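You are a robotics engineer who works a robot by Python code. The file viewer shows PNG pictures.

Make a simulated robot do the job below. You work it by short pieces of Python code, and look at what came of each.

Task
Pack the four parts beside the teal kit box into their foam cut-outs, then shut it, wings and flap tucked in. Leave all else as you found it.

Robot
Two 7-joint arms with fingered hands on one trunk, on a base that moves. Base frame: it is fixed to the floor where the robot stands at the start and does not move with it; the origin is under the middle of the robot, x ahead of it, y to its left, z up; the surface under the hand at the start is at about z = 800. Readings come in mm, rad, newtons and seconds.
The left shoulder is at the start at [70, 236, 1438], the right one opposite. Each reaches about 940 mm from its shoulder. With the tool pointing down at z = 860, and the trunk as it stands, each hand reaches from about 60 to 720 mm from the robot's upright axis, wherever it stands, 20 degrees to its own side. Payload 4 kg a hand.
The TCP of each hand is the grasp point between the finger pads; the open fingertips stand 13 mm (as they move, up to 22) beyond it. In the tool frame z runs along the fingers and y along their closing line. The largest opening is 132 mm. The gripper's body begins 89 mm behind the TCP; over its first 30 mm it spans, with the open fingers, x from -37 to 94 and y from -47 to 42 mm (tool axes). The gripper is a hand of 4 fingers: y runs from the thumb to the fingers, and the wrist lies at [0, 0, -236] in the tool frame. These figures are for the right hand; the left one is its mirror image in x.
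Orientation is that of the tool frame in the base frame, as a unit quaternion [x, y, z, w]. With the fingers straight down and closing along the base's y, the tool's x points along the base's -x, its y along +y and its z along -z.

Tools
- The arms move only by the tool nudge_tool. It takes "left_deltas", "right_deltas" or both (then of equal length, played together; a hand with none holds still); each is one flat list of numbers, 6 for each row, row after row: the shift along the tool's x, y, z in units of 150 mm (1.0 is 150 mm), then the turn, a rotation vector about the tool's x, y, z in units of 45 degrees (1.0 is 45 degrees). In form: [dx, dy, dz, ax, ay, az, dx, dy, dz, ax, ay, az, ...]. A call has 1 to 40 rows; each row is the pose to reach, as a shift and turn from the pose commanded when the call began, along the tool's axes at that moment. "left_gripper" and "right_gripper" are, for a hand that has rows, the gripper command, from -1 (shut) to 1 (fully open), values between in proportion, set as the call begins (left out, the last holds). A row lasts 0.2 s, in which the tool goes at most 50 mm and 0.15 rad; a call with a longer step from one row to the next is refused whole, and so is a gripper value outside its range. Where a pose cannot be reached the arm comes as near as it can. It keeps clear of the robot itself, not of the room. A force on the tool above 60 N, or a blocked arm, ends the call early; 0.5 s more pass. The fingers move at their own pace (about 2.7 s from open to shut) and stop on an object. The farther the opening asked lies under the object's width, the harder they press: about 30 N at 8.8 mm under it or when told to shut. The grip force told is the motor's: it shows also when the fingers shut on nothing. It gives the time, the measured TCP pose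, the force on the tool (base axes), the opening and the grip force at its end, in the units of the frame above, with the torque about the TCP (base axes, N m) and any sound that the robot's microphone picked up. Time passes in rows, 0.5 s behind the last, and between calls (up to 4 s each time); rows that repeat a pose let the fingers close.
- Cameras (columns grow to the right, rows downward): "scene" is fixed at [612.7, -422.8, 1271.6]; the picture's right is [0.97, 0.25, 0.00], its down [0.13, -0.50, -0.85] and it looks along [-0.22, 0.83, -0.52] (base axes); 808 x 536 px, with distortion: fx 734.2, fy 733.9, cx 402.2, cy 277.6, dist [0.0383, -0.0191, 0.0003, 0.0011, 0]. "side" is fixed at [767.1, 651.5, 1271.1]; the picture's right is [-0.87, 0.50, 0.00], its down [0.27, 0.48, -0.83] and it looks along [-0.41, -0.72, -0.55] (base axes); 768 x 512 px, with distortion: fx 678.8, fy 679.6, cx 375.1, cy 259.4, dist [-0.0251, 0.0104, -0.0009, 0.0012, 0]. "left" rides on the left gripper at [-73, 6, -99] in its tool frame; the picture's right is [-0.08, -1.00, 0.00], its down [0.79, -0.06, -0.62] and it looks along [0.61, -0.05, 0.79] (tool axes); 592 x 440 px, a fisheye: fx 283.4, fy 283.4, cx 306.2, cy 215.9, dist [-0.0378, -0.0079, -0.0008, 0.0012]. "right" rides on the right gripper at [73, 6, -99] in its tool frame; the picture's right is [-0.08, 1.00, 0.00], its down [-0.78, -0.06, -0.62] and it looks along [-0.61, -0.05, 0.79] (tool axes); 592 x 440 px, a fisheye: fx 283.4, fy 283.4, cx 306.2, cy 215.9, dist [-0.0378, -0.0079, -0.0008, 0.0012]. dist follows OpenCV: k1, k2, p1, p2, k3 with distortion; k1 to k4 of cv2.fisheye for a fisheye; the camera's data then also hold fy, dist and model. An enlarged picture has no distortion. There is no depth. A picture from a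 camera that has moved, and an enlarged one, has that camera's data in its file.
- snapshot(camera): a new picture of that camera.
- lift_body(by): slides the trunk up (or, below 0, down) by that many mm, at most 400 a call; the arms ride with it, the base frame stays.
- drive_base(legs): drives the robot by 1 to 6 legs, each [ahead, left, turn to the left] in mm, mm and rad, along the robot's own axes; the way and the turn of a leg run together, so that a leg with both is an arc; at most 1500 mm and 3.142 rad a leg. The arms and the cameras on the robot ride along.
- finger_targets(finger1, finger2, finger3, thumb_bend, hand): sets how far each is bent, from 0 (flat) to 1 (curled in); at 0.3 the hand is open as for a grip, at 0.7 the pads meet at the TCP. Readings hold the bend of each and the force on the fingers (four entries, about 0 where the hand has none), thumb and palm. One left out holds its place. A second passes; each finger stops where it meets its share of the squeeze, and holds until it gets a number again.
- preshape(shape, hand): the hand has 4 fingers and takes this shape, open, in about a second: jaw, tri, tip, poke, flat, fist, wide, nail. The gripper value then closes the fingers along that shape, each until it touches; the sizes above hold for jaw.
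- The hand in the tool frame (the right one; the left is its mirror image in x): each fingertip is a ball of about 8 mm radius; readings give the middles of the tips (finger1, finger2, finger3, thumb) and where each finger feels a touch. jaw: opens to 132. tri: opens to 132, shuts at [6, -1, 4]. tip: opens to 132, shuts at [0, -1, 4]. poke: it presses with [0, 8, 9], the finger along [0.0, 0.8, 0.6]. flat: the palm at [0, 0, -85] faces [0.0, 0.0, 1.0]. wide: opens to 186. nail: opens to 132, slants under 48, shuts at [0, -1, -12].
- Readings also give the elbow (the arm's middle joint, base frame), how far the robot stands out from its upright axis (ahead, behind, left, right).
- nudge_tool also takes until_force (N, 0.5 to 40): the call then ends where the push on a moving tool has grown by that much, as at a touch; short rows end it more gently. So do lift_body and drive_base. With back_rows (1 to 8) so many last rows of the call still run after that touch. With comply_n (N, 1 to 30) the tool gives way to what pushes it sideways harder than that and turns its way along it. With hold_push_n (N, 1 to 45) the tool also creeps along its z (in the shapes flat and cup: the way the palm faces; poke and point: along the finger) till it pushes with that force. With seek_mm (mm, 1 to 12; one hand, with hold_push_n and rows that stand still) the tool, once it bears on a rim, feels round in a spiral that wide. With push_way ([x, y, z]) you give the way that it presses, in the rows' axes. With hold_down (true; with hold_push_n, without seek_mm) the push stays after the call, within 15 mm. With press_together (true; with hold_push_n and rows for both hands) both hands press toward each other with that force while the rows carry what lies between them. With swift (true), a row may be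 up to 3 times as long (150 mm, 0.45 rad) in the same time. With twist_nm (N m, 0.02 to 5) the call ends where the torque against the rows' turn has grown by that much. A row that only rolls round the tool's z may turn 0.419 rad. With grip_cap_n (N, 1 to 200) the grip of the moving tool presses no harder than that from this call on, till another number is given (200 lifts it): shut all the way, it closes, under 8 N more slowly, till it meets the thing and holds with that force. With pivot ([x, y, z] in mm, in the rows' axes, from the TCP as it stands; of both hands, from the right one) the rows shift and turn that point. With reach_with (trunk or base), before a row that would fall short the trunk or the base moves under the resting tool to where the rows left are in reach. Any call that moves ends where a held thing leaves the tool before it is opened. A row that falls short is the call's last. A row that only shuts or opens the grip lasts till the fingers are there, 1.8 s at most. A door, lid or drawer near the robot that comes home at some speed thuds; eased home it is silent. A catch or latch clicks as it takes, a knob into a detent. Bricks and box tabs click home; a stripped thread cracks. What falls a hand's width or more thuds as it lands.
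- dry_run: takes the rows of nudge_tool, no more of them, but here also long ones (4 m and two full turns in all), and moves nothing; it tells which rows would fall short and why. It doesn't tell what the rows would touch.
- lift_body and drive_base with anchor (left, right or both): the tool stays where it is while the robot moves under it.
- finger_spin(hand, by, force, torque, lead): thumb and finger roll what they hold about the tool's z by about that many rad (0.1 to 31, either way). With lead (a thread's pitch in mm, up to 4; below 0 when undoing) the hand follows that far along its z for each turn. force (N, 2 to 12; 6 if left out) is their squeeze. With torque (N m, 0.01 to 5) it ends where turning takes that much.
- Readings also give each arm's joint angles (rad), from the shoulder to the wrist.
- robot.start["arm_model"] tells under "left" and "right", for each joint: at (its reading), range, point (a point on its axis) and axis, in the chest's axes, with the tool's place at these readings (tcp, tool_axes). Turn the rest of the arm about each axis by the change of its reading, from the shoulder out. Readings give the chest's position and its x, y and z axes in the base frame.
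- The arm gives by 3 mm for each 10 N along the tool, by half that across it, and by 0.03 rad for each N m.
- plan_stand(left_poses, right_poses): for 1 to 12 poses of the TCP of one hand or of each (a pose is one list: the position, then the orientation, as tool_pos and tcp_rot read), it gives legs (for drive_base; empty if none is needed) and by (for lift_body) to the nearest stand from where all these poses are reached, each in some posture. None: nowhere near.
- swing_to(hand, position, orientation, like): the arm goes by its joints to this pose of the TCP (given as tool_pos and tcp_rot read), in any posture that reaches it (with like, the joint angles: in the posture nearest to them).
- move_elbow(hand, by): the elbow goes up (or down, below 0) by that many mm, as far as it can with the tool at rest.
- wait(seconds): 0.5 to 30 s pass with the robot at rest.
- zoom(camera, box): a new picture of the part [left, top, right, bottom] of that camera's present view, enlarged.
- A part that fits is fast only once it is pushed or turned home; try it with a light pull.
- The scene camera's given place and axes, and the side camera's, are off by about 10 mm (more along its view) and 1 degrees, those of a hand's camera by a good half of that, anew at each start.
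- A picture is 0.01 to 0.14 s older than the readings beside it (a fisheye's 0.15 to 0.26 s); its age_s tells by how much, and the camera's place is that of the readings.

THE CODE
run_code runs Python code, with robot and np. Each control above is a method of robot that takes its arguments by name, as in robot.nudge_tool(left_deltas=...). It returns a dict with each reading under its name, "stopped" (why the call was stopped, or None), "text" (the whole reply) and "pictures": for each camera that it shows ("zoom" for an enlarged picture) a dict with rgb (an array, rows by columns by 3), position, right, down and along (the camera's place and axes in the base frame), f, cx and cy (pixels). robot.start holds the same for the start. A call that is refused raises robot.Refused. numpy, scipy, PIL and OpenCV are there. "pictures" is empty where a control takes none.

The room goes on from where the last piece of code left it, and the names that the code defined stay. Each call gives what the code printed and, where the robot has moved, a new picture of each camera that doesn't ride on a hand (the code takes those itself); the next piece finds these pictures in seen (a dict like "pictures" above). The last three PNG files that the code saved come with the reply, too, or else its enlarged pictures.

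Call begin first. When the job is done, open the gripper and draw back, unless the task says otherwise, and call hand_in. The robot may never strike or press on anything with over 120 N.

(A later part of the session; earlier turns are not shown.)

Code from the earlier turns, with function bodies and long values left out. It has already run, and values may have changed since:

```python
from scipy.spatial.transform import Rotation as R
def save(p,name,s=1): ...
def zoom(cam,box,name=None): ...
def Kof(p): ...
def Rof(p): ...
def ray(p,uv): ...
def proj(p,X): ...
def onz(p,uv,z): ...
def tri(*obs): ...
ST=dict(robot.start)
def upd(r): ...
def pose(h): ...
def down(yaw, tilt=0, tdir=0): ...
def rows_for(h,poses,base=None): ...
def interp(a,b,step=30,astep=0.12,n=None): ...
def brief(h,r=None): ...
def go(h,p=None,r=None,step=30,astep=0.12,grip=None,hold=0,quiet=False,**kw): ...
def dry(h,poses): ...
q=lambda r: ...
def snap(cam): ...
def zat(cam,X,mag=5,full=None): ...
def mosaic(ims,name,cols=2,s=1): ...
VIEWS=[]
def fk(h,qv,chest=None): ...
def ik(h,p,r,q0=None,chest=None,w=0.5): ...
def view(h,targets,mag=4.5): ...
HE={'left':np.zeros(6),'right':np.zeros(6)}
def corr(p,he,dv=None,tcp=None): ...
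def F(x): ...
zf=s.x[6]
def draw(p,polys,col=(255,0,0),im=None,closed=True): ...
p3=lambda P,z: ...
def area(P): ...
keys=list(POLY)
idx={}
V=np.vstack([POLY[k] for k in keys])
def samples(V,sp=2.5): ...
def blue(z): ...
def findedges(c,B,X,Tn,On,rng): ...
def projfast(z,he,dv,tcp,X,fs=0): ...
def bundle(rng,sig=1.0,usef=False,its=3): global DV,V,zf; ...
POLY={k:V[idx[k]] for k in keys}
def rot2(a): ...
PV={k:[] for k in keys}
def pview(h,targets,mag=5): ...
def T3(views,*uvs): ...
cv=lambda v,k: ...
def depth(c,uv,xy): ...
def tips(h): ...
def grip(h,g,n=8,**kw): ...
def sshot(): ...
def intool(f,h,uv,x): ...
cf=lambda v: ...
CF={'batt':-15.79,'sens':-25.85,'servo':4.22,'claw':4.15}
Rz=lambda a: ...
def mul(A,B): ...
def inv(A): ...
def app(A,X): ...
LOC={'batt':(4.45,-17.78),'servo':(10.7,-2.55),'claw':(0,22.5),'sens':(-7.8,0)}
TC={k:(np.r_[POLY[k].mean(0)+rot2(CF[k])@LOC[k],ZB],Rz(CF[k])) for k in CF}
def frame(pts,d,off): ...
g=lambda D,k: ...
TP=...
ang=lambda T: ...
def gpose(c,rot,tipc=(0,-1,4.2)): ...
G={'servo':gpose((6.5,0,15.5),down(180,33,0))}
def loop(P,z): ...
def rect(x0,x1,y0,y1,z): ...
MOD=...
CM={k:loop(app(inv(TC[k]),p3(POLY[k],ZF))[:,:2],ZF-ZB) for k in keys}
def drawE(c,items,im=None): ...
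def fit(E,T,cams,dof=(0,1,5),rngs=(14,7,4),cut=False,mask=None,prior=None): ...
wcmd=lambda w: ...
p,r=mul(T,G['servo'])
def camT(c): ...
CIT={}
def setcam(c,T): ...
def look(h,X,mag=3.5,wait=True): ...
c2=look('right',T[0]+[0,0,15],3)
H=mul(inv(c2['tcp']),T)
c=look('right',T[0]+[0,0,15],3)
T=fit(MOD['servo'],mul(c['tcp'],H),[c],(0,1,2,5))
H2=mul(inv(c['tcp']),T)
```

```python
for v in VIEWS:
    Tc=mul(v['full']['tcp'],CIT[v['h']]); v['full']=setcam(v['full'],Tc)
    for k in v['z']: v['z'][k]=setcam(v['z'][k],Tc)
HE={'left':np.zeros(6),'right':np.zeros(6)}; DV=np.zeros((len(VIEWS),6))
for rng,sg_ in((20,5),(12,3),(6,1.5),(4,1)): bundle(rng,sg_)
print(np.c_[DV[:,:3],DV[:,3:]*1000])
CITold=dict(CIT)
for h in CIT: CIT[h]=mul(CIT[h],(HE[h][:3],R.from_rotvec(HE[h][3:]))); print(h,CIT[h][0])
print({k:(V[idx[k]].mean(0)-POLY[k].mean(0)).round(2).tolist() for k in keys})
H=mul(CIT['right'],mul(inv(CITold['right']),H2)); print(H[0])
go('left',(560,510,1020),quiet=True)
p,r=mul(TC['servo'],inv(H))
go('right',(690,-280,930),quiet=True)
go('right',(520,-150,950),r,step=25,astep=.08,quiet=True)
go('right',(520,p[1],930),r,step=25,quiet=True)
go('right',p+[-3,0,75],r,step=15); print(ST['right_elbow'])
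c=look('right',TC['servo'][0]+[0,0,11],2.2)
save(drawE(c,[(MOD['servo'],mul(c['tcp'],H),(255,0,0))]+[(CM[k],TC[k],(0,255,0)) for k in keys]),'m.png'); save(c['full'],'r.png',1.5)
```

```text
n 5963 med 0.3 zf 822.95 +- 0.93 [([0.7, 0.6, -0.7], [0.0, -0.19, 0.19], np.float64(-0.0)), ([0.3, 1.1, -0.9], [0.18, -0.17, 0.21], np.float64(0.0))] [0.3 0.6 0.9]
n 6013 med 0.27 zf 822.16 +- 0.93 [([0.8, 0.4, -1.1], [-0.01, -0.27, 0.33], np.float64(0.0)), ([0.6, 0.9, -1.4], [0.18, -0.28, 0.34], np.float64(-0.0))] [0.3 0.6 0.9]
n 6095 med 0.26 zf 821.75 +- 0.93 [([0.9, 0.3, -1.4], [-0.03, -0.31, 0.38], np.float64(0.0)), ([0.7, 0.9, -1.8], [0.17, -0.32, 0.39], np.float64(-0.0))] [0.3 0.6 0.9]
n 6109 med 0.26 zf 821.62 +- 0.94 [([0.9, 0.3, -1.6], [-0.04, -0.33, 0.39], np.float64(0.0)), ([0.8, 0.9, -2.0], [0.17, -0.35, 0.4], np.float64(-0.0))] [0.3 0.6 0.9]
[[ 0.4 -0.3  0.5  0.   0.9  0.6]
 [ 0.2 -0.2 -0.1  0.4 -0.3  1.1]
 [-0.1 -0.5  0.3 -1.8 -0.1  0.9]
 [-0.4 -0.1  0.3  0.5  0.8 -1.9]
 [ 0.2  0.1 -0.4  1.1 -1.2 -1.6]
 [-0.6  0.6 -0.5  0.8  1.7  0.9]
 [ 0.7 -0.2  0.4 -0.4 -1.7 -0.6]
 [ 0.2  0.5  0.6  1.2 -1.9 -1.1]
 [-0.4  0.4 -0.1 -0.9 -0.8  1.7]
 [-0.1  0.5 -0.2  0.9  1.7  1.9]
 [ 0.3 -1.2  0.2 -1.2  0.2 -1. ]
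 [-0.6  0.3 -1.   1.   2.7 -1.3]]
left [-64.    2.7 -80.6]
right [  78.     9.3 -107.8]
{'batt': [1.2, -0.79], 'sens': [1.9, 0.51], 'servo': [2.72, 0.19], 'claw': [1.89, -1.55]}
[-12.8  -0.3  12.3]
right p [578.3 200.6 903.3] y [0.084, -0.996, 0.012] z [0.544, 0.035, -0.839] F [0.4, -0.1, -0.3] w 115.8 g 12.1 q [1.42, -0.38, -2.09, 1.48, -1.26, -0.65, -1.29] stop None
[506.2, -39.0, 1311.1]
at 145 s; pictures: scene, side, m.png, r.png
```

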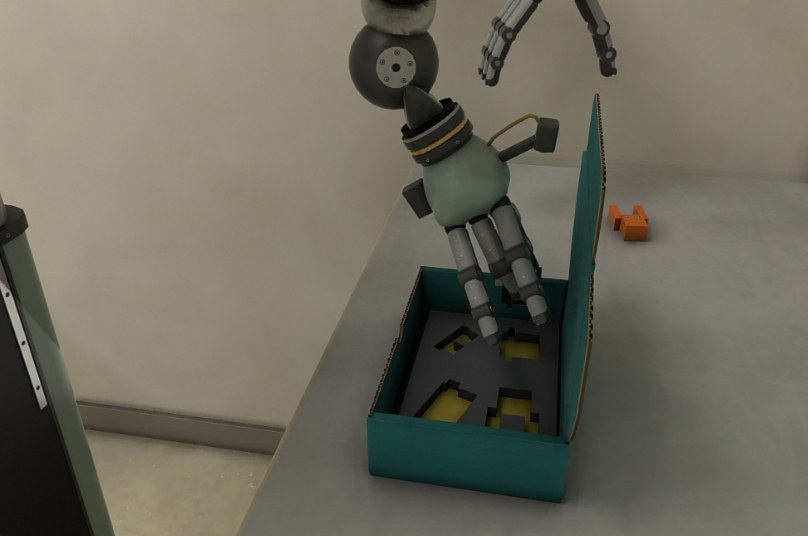

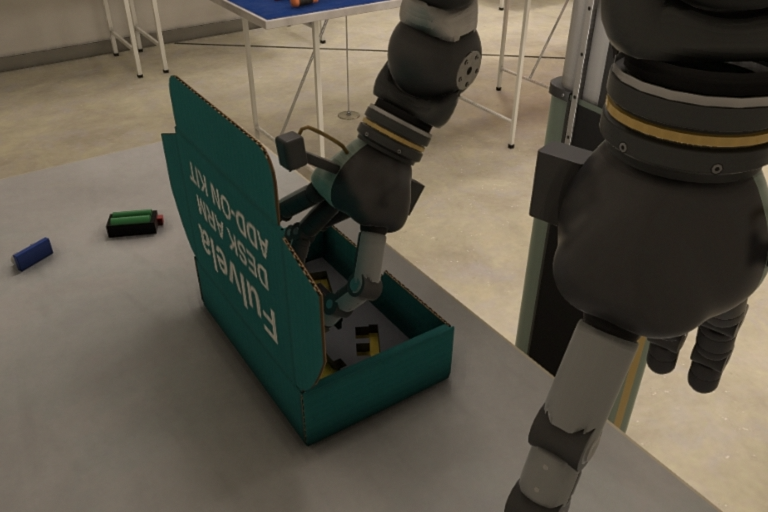

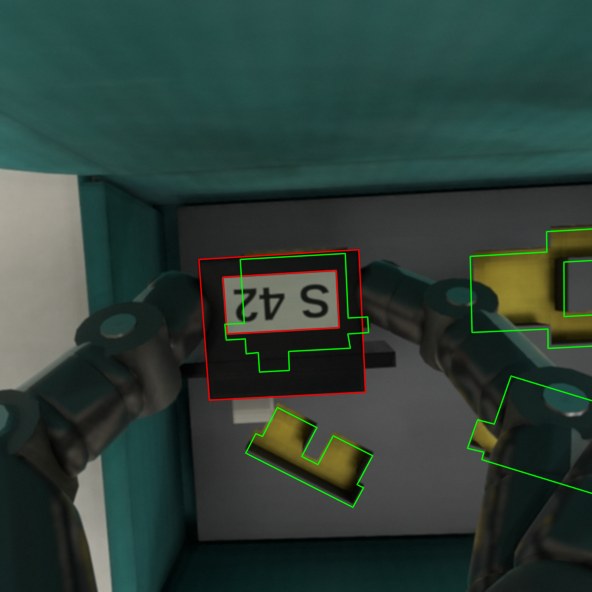

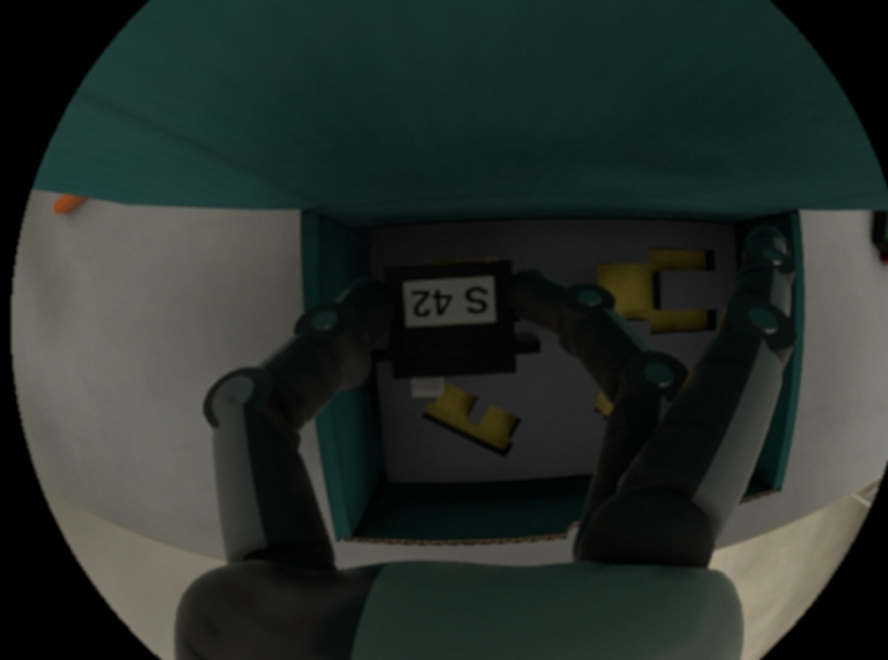

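```python
POLY={k:V[idx[k]] for k in keys}; ZF=zf; ZB=zf-11.3; ZT=800.3
LOC={k:np.array(v)*1.013 for k,v in LOC.items()}
for k,P in POLY.items():
    d=np.roll(P,-1,0)-P; L=np.linalg.norm(d,axis=1); a=np.arctan2(d[:,1],d[:,0]); CF[k]=np.degrees(np.angle(np.sum(L**2*np.exp(4j*a)))/4)
TC={k:(np.r_[POLY[k].mean(0)+rot2(CF[k])@LOC[k],ZB],Rz(CF[k])) for k in CF}
CM={k:loop(app(inv(TC[k]),p3(POLY[k],ZF))[:,:2],ZF-ZB) for k in keys}
for k in keys: print(k,TC[k][0],round(CF[k],2),np.array([e[0][:2] for e in CM[k]]).round(1).tolist())
MOD={k:[(a*1.014,b*1.014) for a,b in E] for k,E in MOD.items()}
TF0=(np.array([552.,139.7,ZF]),Rz(4.15)); TF=TF0
CinF={k:mul(inv(TF0),TC[k]) for k in keys}
def foamE(ks):
    E=[]
    for k in ks:
        P=app(inv(TF0),p3(POLY[k],ZF))[:,:2]
        if area(P)<0: P=P[::-1]
        E+=loop(P,0)
    return E
_fit_area=area
def fitfoam(h,ks,mag=3.2,dof=(0,1,2,5),T=None):
    T=T or TF; cams=[look(h,app(mul(T,CinF[k]),[0,0,11]),mag,wait=False) for k in ks]
    global area
    area=lambda P:1.0
    try: T=fit(foamE(ks),T,cams,dof,(16,8,4),cut=True)
    finally: area=_fit_area
    return T,cams
def align(h,k,ks,mag=3,pdof=(0,1,2,5)):
    global H,TF
    upd(robot.wait(seconds=0.5))
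    c=look(h,app(mul(pose(h),H),[0,0,15]),mag,wait=False); T=fit(MOD[k],mul(c['tcp'],H),[c],pdof,(10,6,3)); H=mul(inv(c['tcp']),T)
    TF,cams=fitfoam(h,ks); Tc=mul(TF,CinF[k]); rel=mul(inv(Tc),T)
    print('part in cut-out frame',rel[0].round(2).tolist(),np.round(rel[1].as_euler('zyx',degrees=True),2).tolist(),'(foam top at 11.3)  H',H[0])
    it=[(MOD[k],T,(255,0,0)),(foamE(keys),TF,(0,255,0))]
    mosaic([c,drawE(c,it)]+[drawE(x,it) for x in cams[:2]],'m.png'); return Tc
def toheight(h,Tc,z,**kw):
    p,r=mul(mul(Tc,(np.array([0,0,z]),R.identity())),inv(H)); return go(h,p,r,**kw)
Tc=align('right','servo',['sens','claw'])
toheight('right',Tc,22,step=8,until_force=3)
Tc=align('right','servo',['sens','claw'])
```

```text
batt [524.3  85.3 810.3] -16.34 [[18.4, 32.4], [18.4, -32.4], [-18.4, -32.4], [-18.4, 32.3], [-15.1, 32.7], [-15.6, 39.5], [-2.7, 39.5], [-2.7, 32.4]]
sens [509.5 195.1 810.3] -26.39 [[18.9, 22.4], [18.8, 3.8], [4.9, 3.8], [4.8, -3.8], [18.9, -3.8], [18.9, -22.3], [4.8, -22.4], [4.9, -25.4], [-4.8, -25.4], [-4.8, 25.4], [4.7, 25.4], [4.9, 22.3]]
servo [579.5 199.7 810.3] 3.77 [[19.4, 21.4], [19.3, -21.4], [-6.9, -21.3], [-6.9, -29.2], [-13.3, -29.3], [-13.4, -20.8], [-19.3, -21.7], [-19.3, 3.8], [-27.3, 4.0], [-27.3, 16.4], [-19.1, 16.4], [-19.4, 21.5], [-13.2, 21.4], [-13.2, 29.3], [-6.7, 29.5], [-6.8, 21.4]]
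claw [585.3 110.3 810.3] 3.59 [[15.3, 18.4], [15.3, -11.8], [23.4, -11.7], [23.4, -56.6], [11.0, -56.5], [11.0, -18.4], [-10.8, -18.3], [-10.8, -56.6], [-23.3, -56.6], [-23.4, -11.9], [-15.6, -11.9], [-15.4, 18.4]]
   fit [574.5 200.3 883.5] [4.51, -0.08, 0.01] inl 164 / 184 med 0.28
   fit [549.4 139.9 808. ] [1.96, 0.0, -0.0] inl 83 / 748 med 1.24
part in cut-out frame [-4.68, 1.66, 86.79] [2.93, -0.08, 0.01] (foam top at 11.3)  H [-14.3  -0.5  14.3]
right p [582.3 199.4 838.3] y [0.036, -0.999, 0.011] z [0.546, 0.011, -0.837] F [0.5, -1.1, -0.8] w 115.8 g 12.1 q [1.14, -0.3, -1.98, 1.28, -1.2, -0.9, -1.57] stop None
   fit [578.  199.4 818.8] [1.89, -0.06, 0.07] inl 157 / 184 med 0.39
   fit [550.2 141.5 809.3] [2.65, 0.0, -0.0] inl 66 / 748 med 1.0
part in cut-out frame [-1.31, -1.3, 20.78] [-0.38, -0.06, 0.07] (foam top at 11.3)  H [-14.1  -0.4  14. ]
at 149 s; pictures: scene, side, m.png
```

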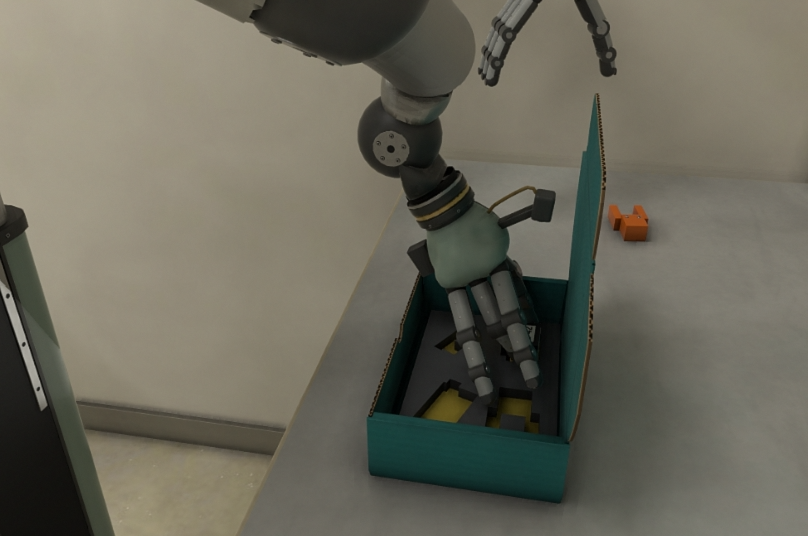

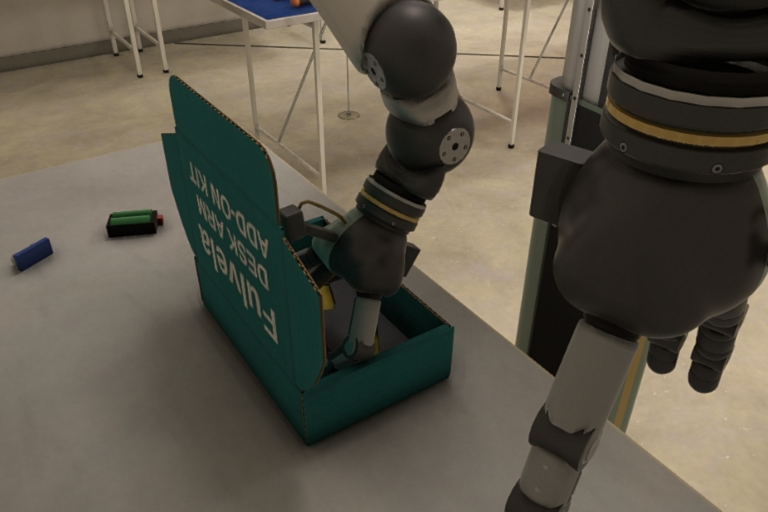

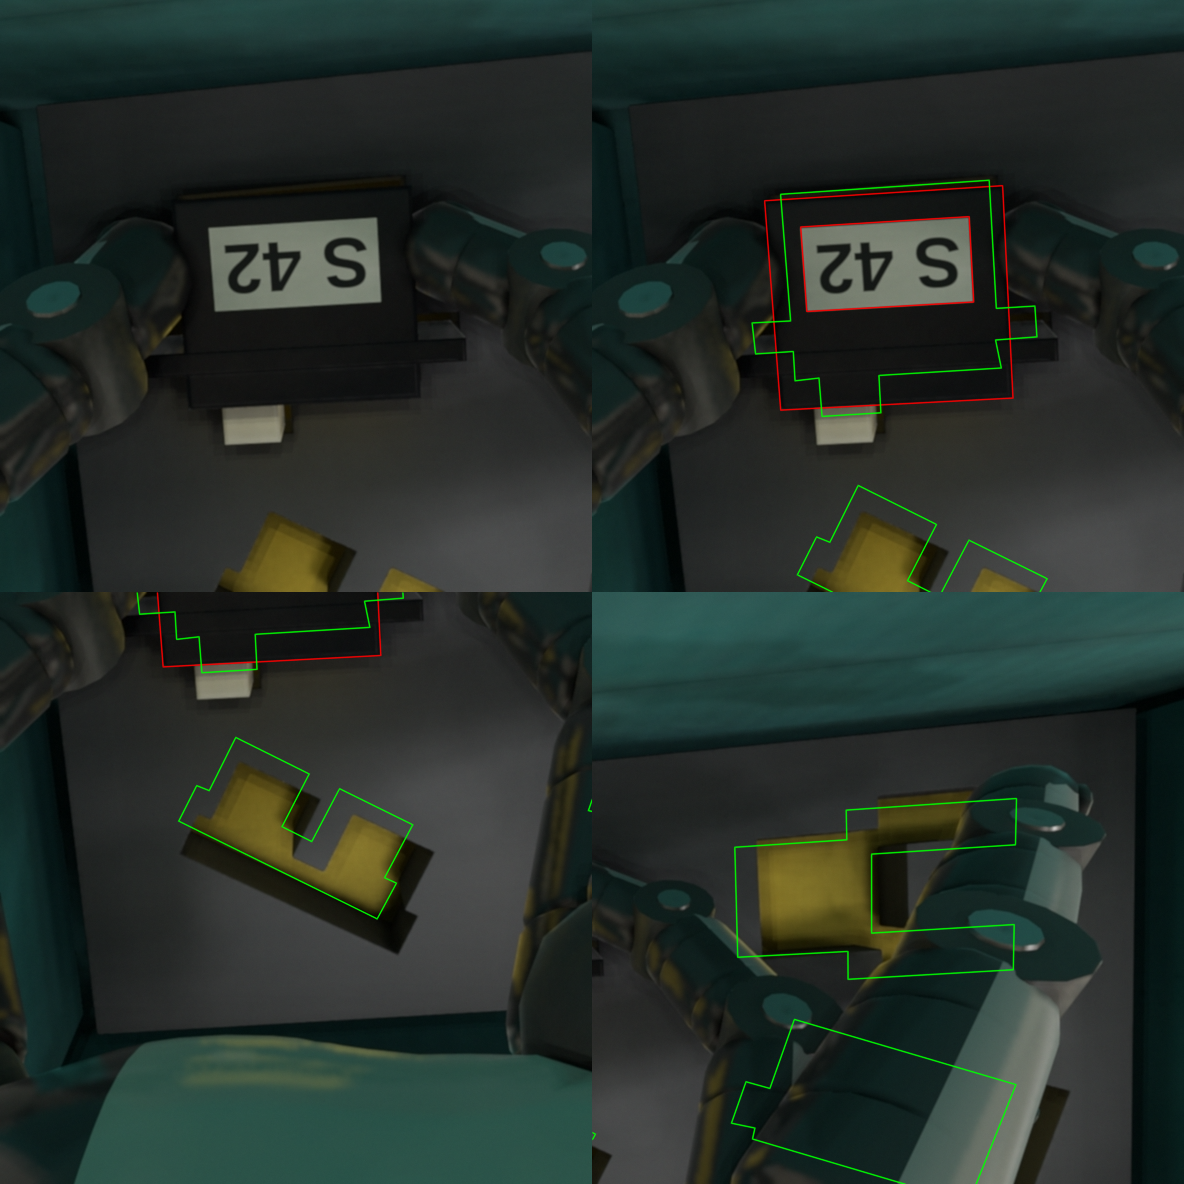

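```python
def fitfoam(h,ks,mag=3.2,dof=(0,1,2,5),T=None):
    global area
    T=T or TF0; cams=[look(h,app(mul(T,CinF[k]),[0,0,11]),mag,wait=False) for k in ks]; E=foamE(ks)
    area=lambda P:1.0
    try: T2=fit(E,T,cams,dof,(16,8,4),cut=True)
    finally: area=_fit_area
    assert np.linalg.norm(T2[0]-T[0])<4.5,'foam fit jumped'
    return T2,cams
Tc=align('right','servo',['sens','claw']); brief('right'); tips('right')
```

```text
fit [578.  199.3 818.8] [1.9, -0.06, 0.07] inl 156 / 184 med 0.39
   fit [550.9 139.8 822.5] [4.09, 0.0, -0.0] inl 252 / 748 med 0.42
part in cut-out frame [-0.54, -0.37, 7.67] [-1.81, -0.06, 0.06] (foam top at 11.3)  H [-14.1  -0.5  14. ]
right p [582.2 199.2 838.2] y [0.039, -0.999, 0.009] z [0.544, 0.013, -0.839] F [0.1, -0.5, -0.5] w 115.8 g 11.8 q [1.14, -0.3, -1.98, 1.28, -1.2, -0.9, -1.57] stop None
  bend [0.03, 0.6, 0.03, 0.59] w 115.8 tips [[22.9, 100.3, -11.2], [0.2, 25.2, 5.6], [-22.7, 100.5, -11.6], [0.4, -27.4, 2.7]] ff [0.1, 12.0, 0.0, 0.0, 12.4, 0.0] g 11.8 fingers
at 149 s; pictures: scene, side, m.png
```

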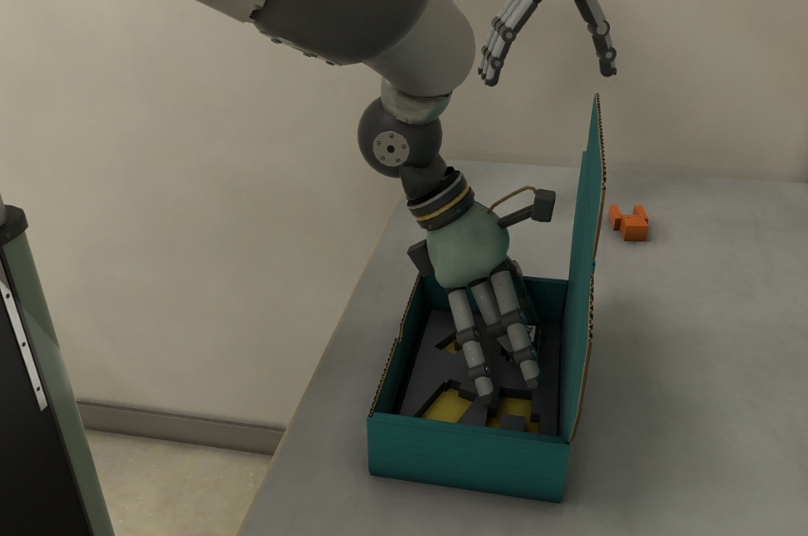

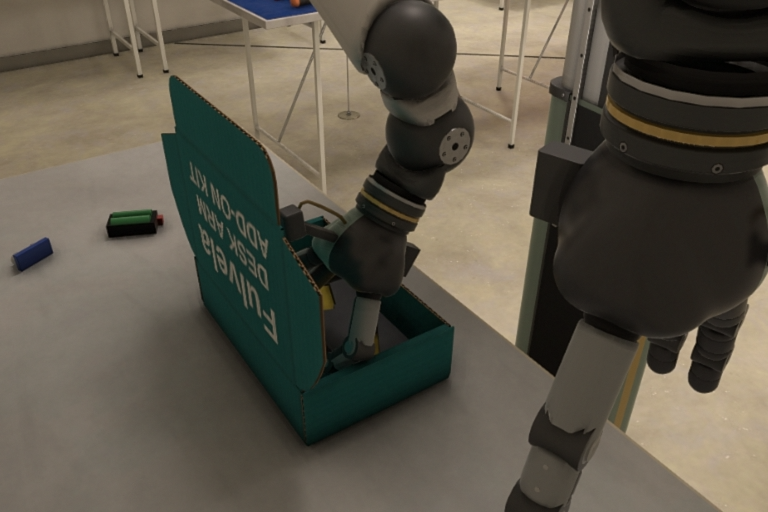

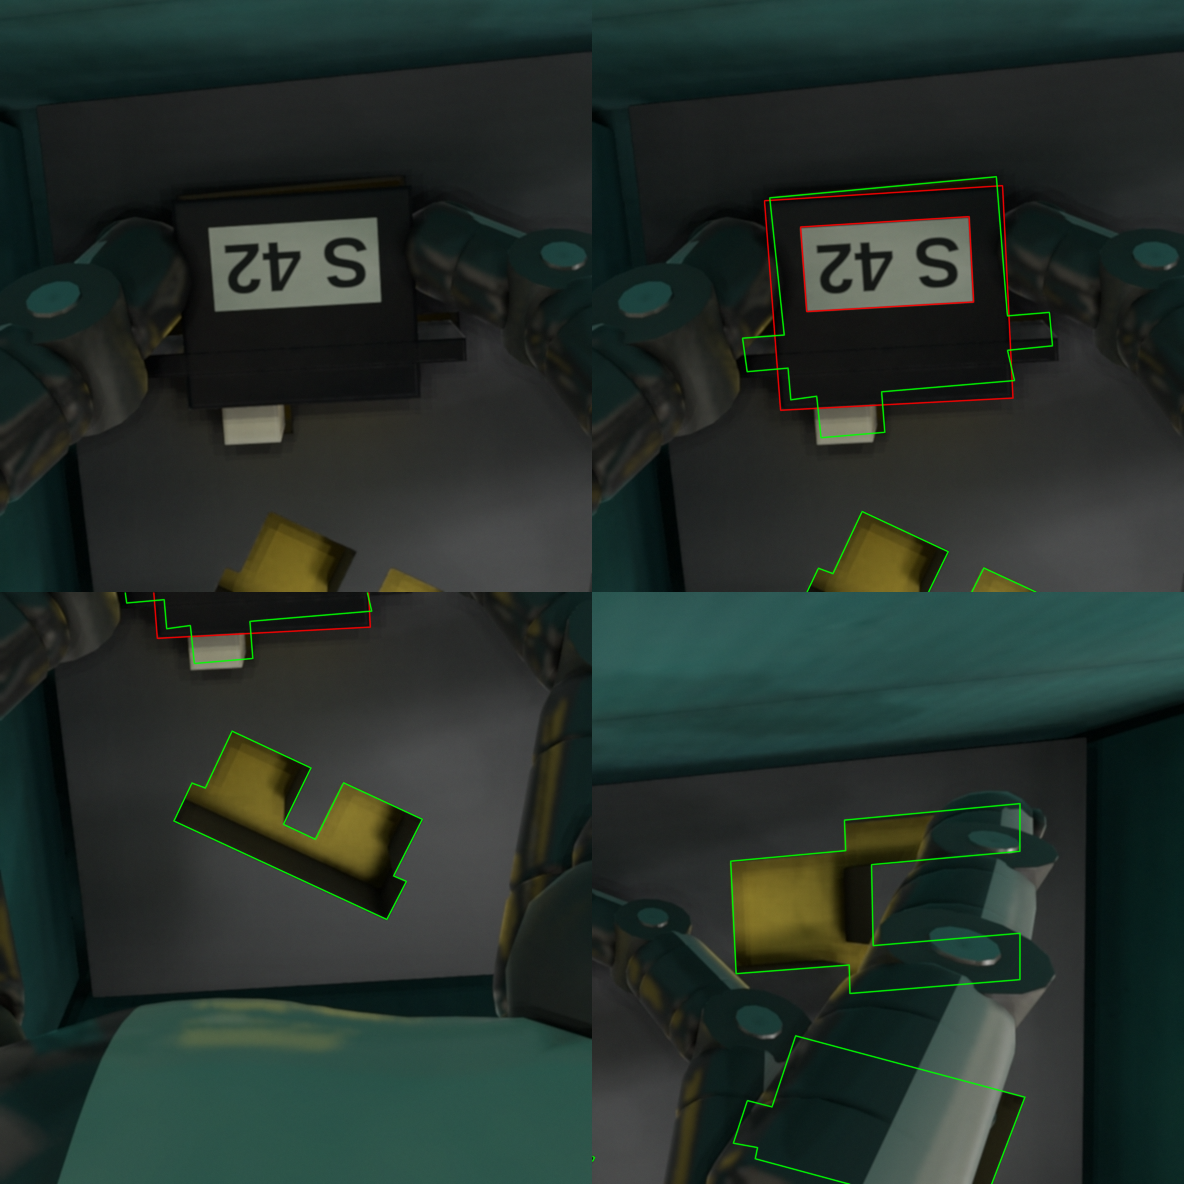

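```python
toheight('right',Tc,7.5,step=3,until_force=2.5)
toheight('right',Tc,5,step=1,until_force=1.5)
Tc=align('right','servo',['sens','claw'])
upd(robot.finger_targets(finger2=0.55,thumb_bend=0.565,hand='right')); tips('right'); brief('right')
upd(robot.wait(seconds=1))
c=look('right',Tc[0]+[0,0,20],3); T=fit(MOD['servo'],Tc,[c],(0,1,2,5)); print(mul(inv(Tc),T)[0])
save(drawE(c,[(MOD['servo'],T,(255,0,0))]),'r.png')
```

```text
right p [584.  197.5 837.7] y [0.061, -0.998, 0.012] z [0.546, 0.023, -0.838] F [0.4, 0.2, 0.1] w 115.7 g 13.2 q [1.13, -0.28, -1.97, 1.29, -1.18, -0.91, -1.62] stop None
right p [583.6 199.9 837.7] y [0.064, -0.998, 0.011] z [0.546, 0.026, -0.838] F [0.7, -0.9, 1.1] w 115.6 g 12.9 q [1.13, -0.28, -1.97, 1.29, -1.17, -0.91, -1.62] stop stopped in row 4 (right hand): the force on the tool changed by as much as was asked; the commanded pose now lies on the row's line, as far along as the tool got
   fit [579.3 199.5 816.5] [3.91, -0.08, -0.01] inl 140 / 184 med 0.7
   fit [551.6 139.6 822.3] [3.95, 0.0, -0.0] inl 233 / 748 med 0.43
part in cut-out frame [-0.05, 0.05, 5.48] [0.34, -0.08, -0.02] (foam top at 11.3)  H [-15.4  -0.3  15.4]
  bend [0.0, 0.55, 0.0, 0.58] w 122.1 tips [[23.6, 106.3, -15.9], [0.2, 31.8, 6.8], [-23.3, 103.8, -12.7], [0.3, -27.3, 2.4]] ff [0.1, 0.0, 0.0, 0.1, 0.2, 0.0] g 0.6 fingers
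right p [582.8 200.1 838.2] y [0.072, -0.997, 0.011] z [0.544, 0.03, -0.839] F [0.4, 0.1, -0.4] w 122.1 g 0.6 q [1.13, -0.28, -1.97, 1.3, -1.17, -0.91, -1.62] stop None
   fit [578.8 200.  810. ] [3.18, 0.0, -0.0] inl 131 / 184 med 0.76
[-0.5  0.5 -1. ]
at 155 s; pictures: scene, side, m.png, r.png
```

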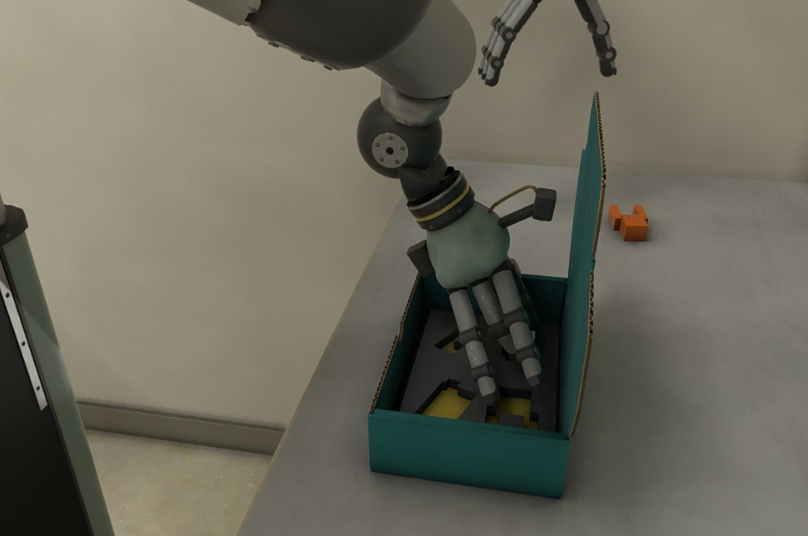

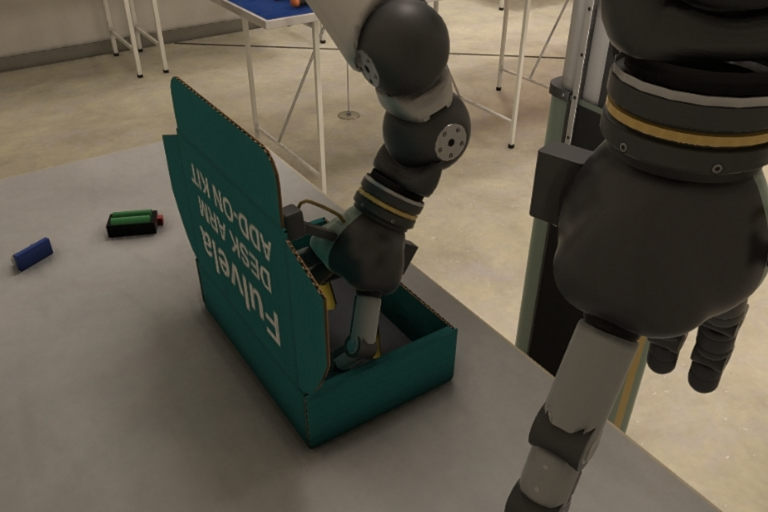

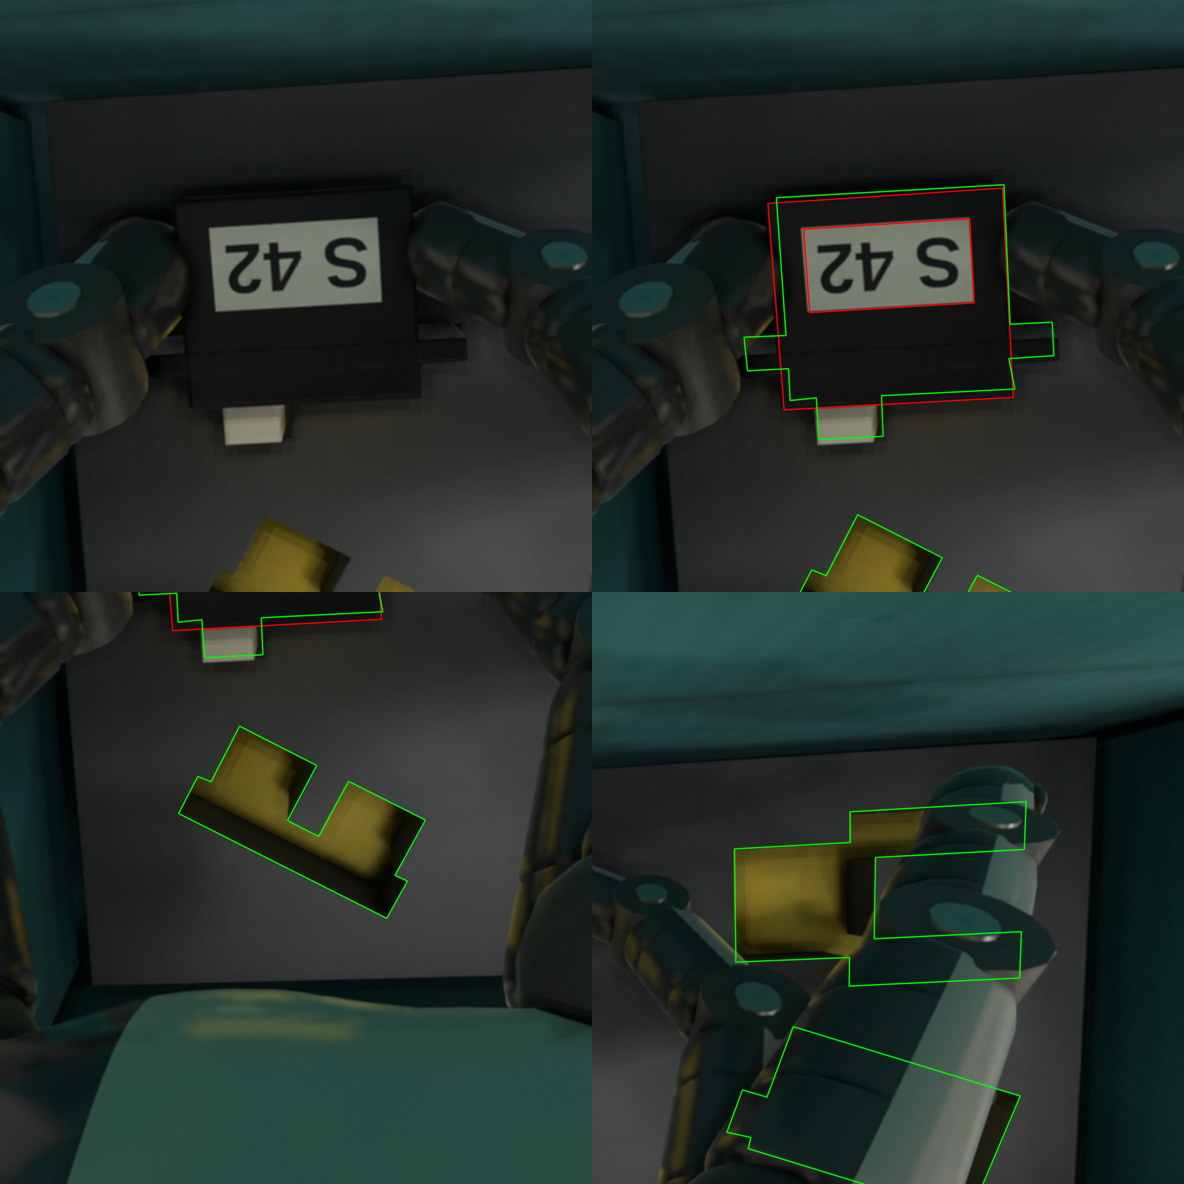

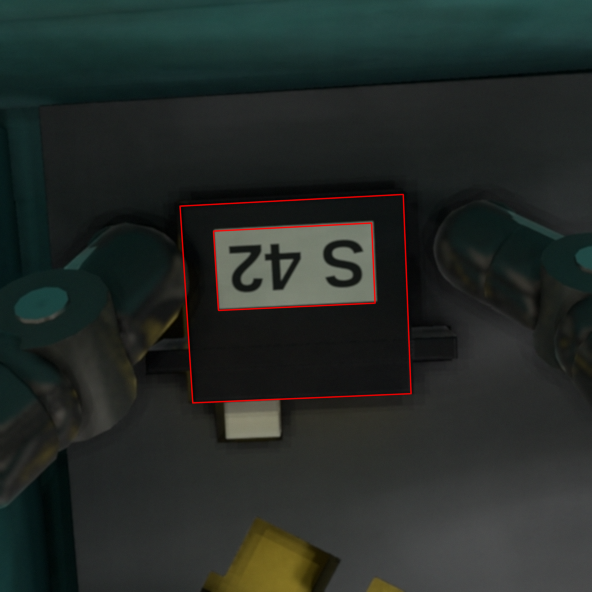

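```python
go('right',pose('right')[0]+[0,-1,25],step=5,until_force=4,quiet=True)
go('right',pose('right')[0]+[-10,-5,50],step=15)
go('right',(500,135,935),down(180,20,0),step=20,grip=1)
upd(robot.wait(seconds=.5))
TF,cams=fitfoam('right',['sens','claw','batt'],3.5,T=(TF0[0]+[0,1.5,0],TF0[1]))
c=look('right',mul(TF,CinF['servo'])[0],3.5); T=fit(MOD['servo'],mul(TF,CinF['servo']),[c],(0,1,2,5)); print(mul(inv(mul(TF,CinF['servo'])),T)[0])
it=[(foamE(keys),TF,(0,255,0))]
mosaic([c]+[drawE(x,it) for x in cams],'m.png'); save(c['full'],'r.png',2)
```

```text
right p [573.9 194.3 913.6] y [0.072, -0.997, 0.011] z [0.544, 0.03, -0.839] F [0.4, 0.2, -0.1] w 122.2 g 0.0 q [1.28, -0.29, -1.9, 1.5, -1.44, -0.82, -1.35] stop None
right p [499.3 134.2 934.5] y [-0.001, -1.0, 0.008] z [0.339, -0.008, -0.941] F [-0.1, -0.3, -0.4] w 120.8 g 0.2 q [1.54, -0.24, -2.0, 1.85, -1.36, -0.44, -1.01] stop None
   fit [551.3 141.1 820.8] [3.77, 0.0, -0.0] inl 859 / 1623 med 0.25
   fit [579.1 198.7 813.4] [3.16, 0.0, -0.0] inl 152 / 184 med 0.39
[-0.2 -2.2  3.9]
at 161 s; pictures: scene, side, m.png, r.png
```

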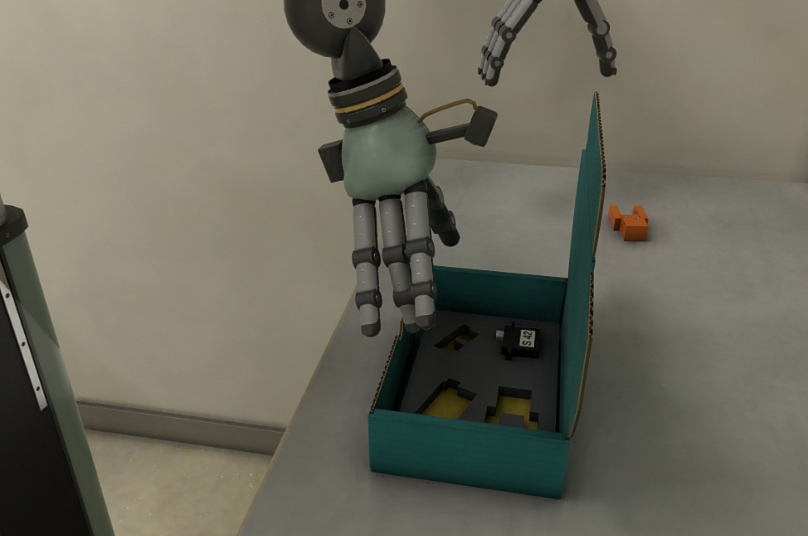

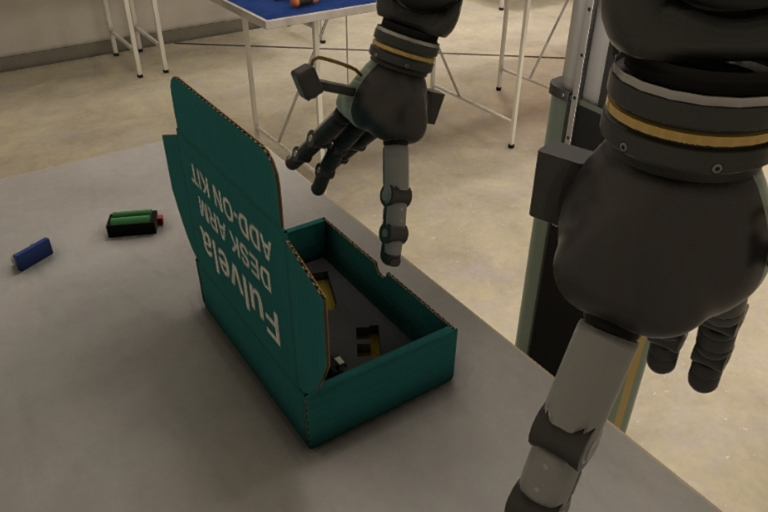

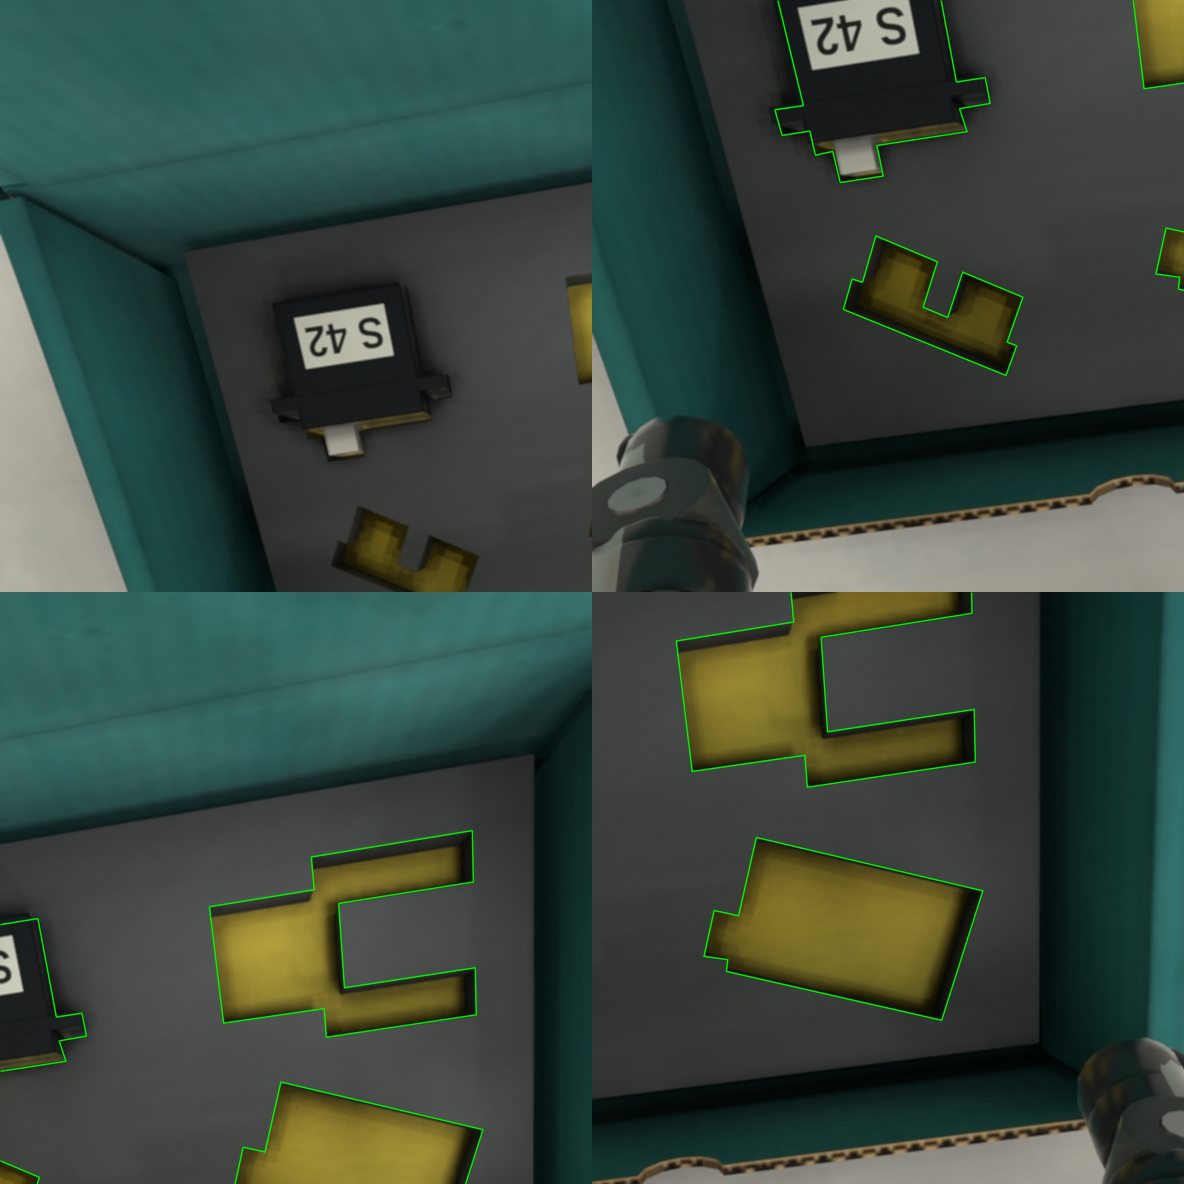

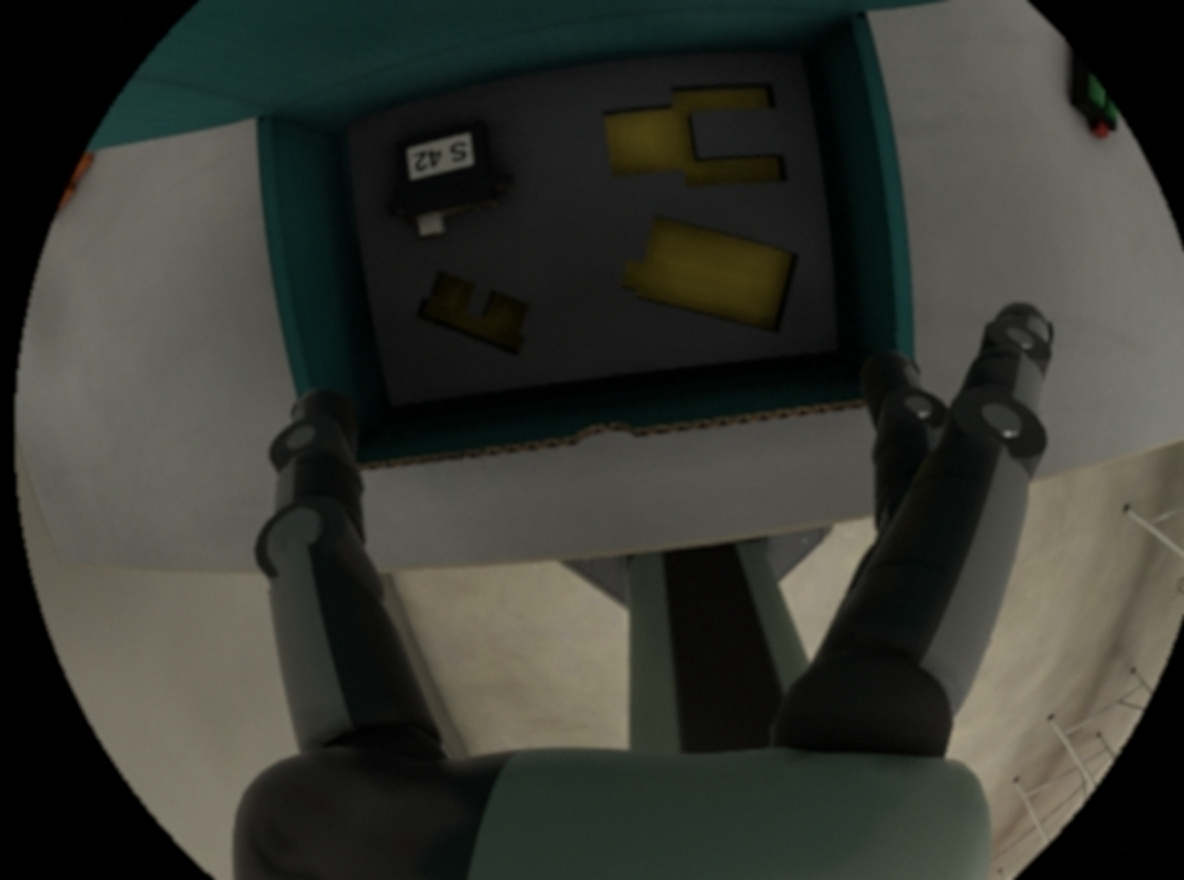

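```python
c0=c; cams0=cams
go('right',(500,130,940),down(90),quiet=True); upd(robot.wait(seconds=.5))
TF1,cams1=fitfoam('right',['sens','claw','batt'],3.5,T=TF)
c1=look('right',mul(TF,CinF['servo'])[0],4.5)
go('right',(500,150,940),down(0),quiet=True); upd(robot.wait(seconds=.5))
TF2,cams2=fitfoam('right',['sens','claw','batt'],3.5,T=TF)
c2=look('right',mul(TF,CinF['servo'])[0],4.5)
def rel2foam(c,TFx): return setcam(c,mul(mul(TF,inv(TFx)),camT(c)))
Ts=fit(MOD['servo'][4:],mul(TF,CinF['servo']),[c0,rel2foam(c1,TF1),rel2foam(c2,TF2)],range(6)); print(mul(inv(mul(TF,CinF['servo'])),Ts)[0])
mosaic([c1,c2],'m.png')
B=lambda u,v,z:app(TF,[u,v,z-TF[0][2]])
zs_=[look('right',B(u,v,850),3.5,False) for u,v in((-75,-112),(-75,112),(70,-112),(70,112))]
mosaic(zs_,'r.png')
```

```text
fit [552.4 141.1 822.3] [3.8, 0.0, -0.0] inl 927 / 1623 med 0.25
   fit [551.9 140.2 822.2] [3.92, 0.0, -0.0] inl 988 / 1623 med 0.26
   fit [580.  199.9 810.5] [3.59, -1.71, 1.02] inl 192 / 192 med 0.26
[ 0.8 -1.   1.1]
at 169 s; pictures: scene, side, m.png, r.png
```

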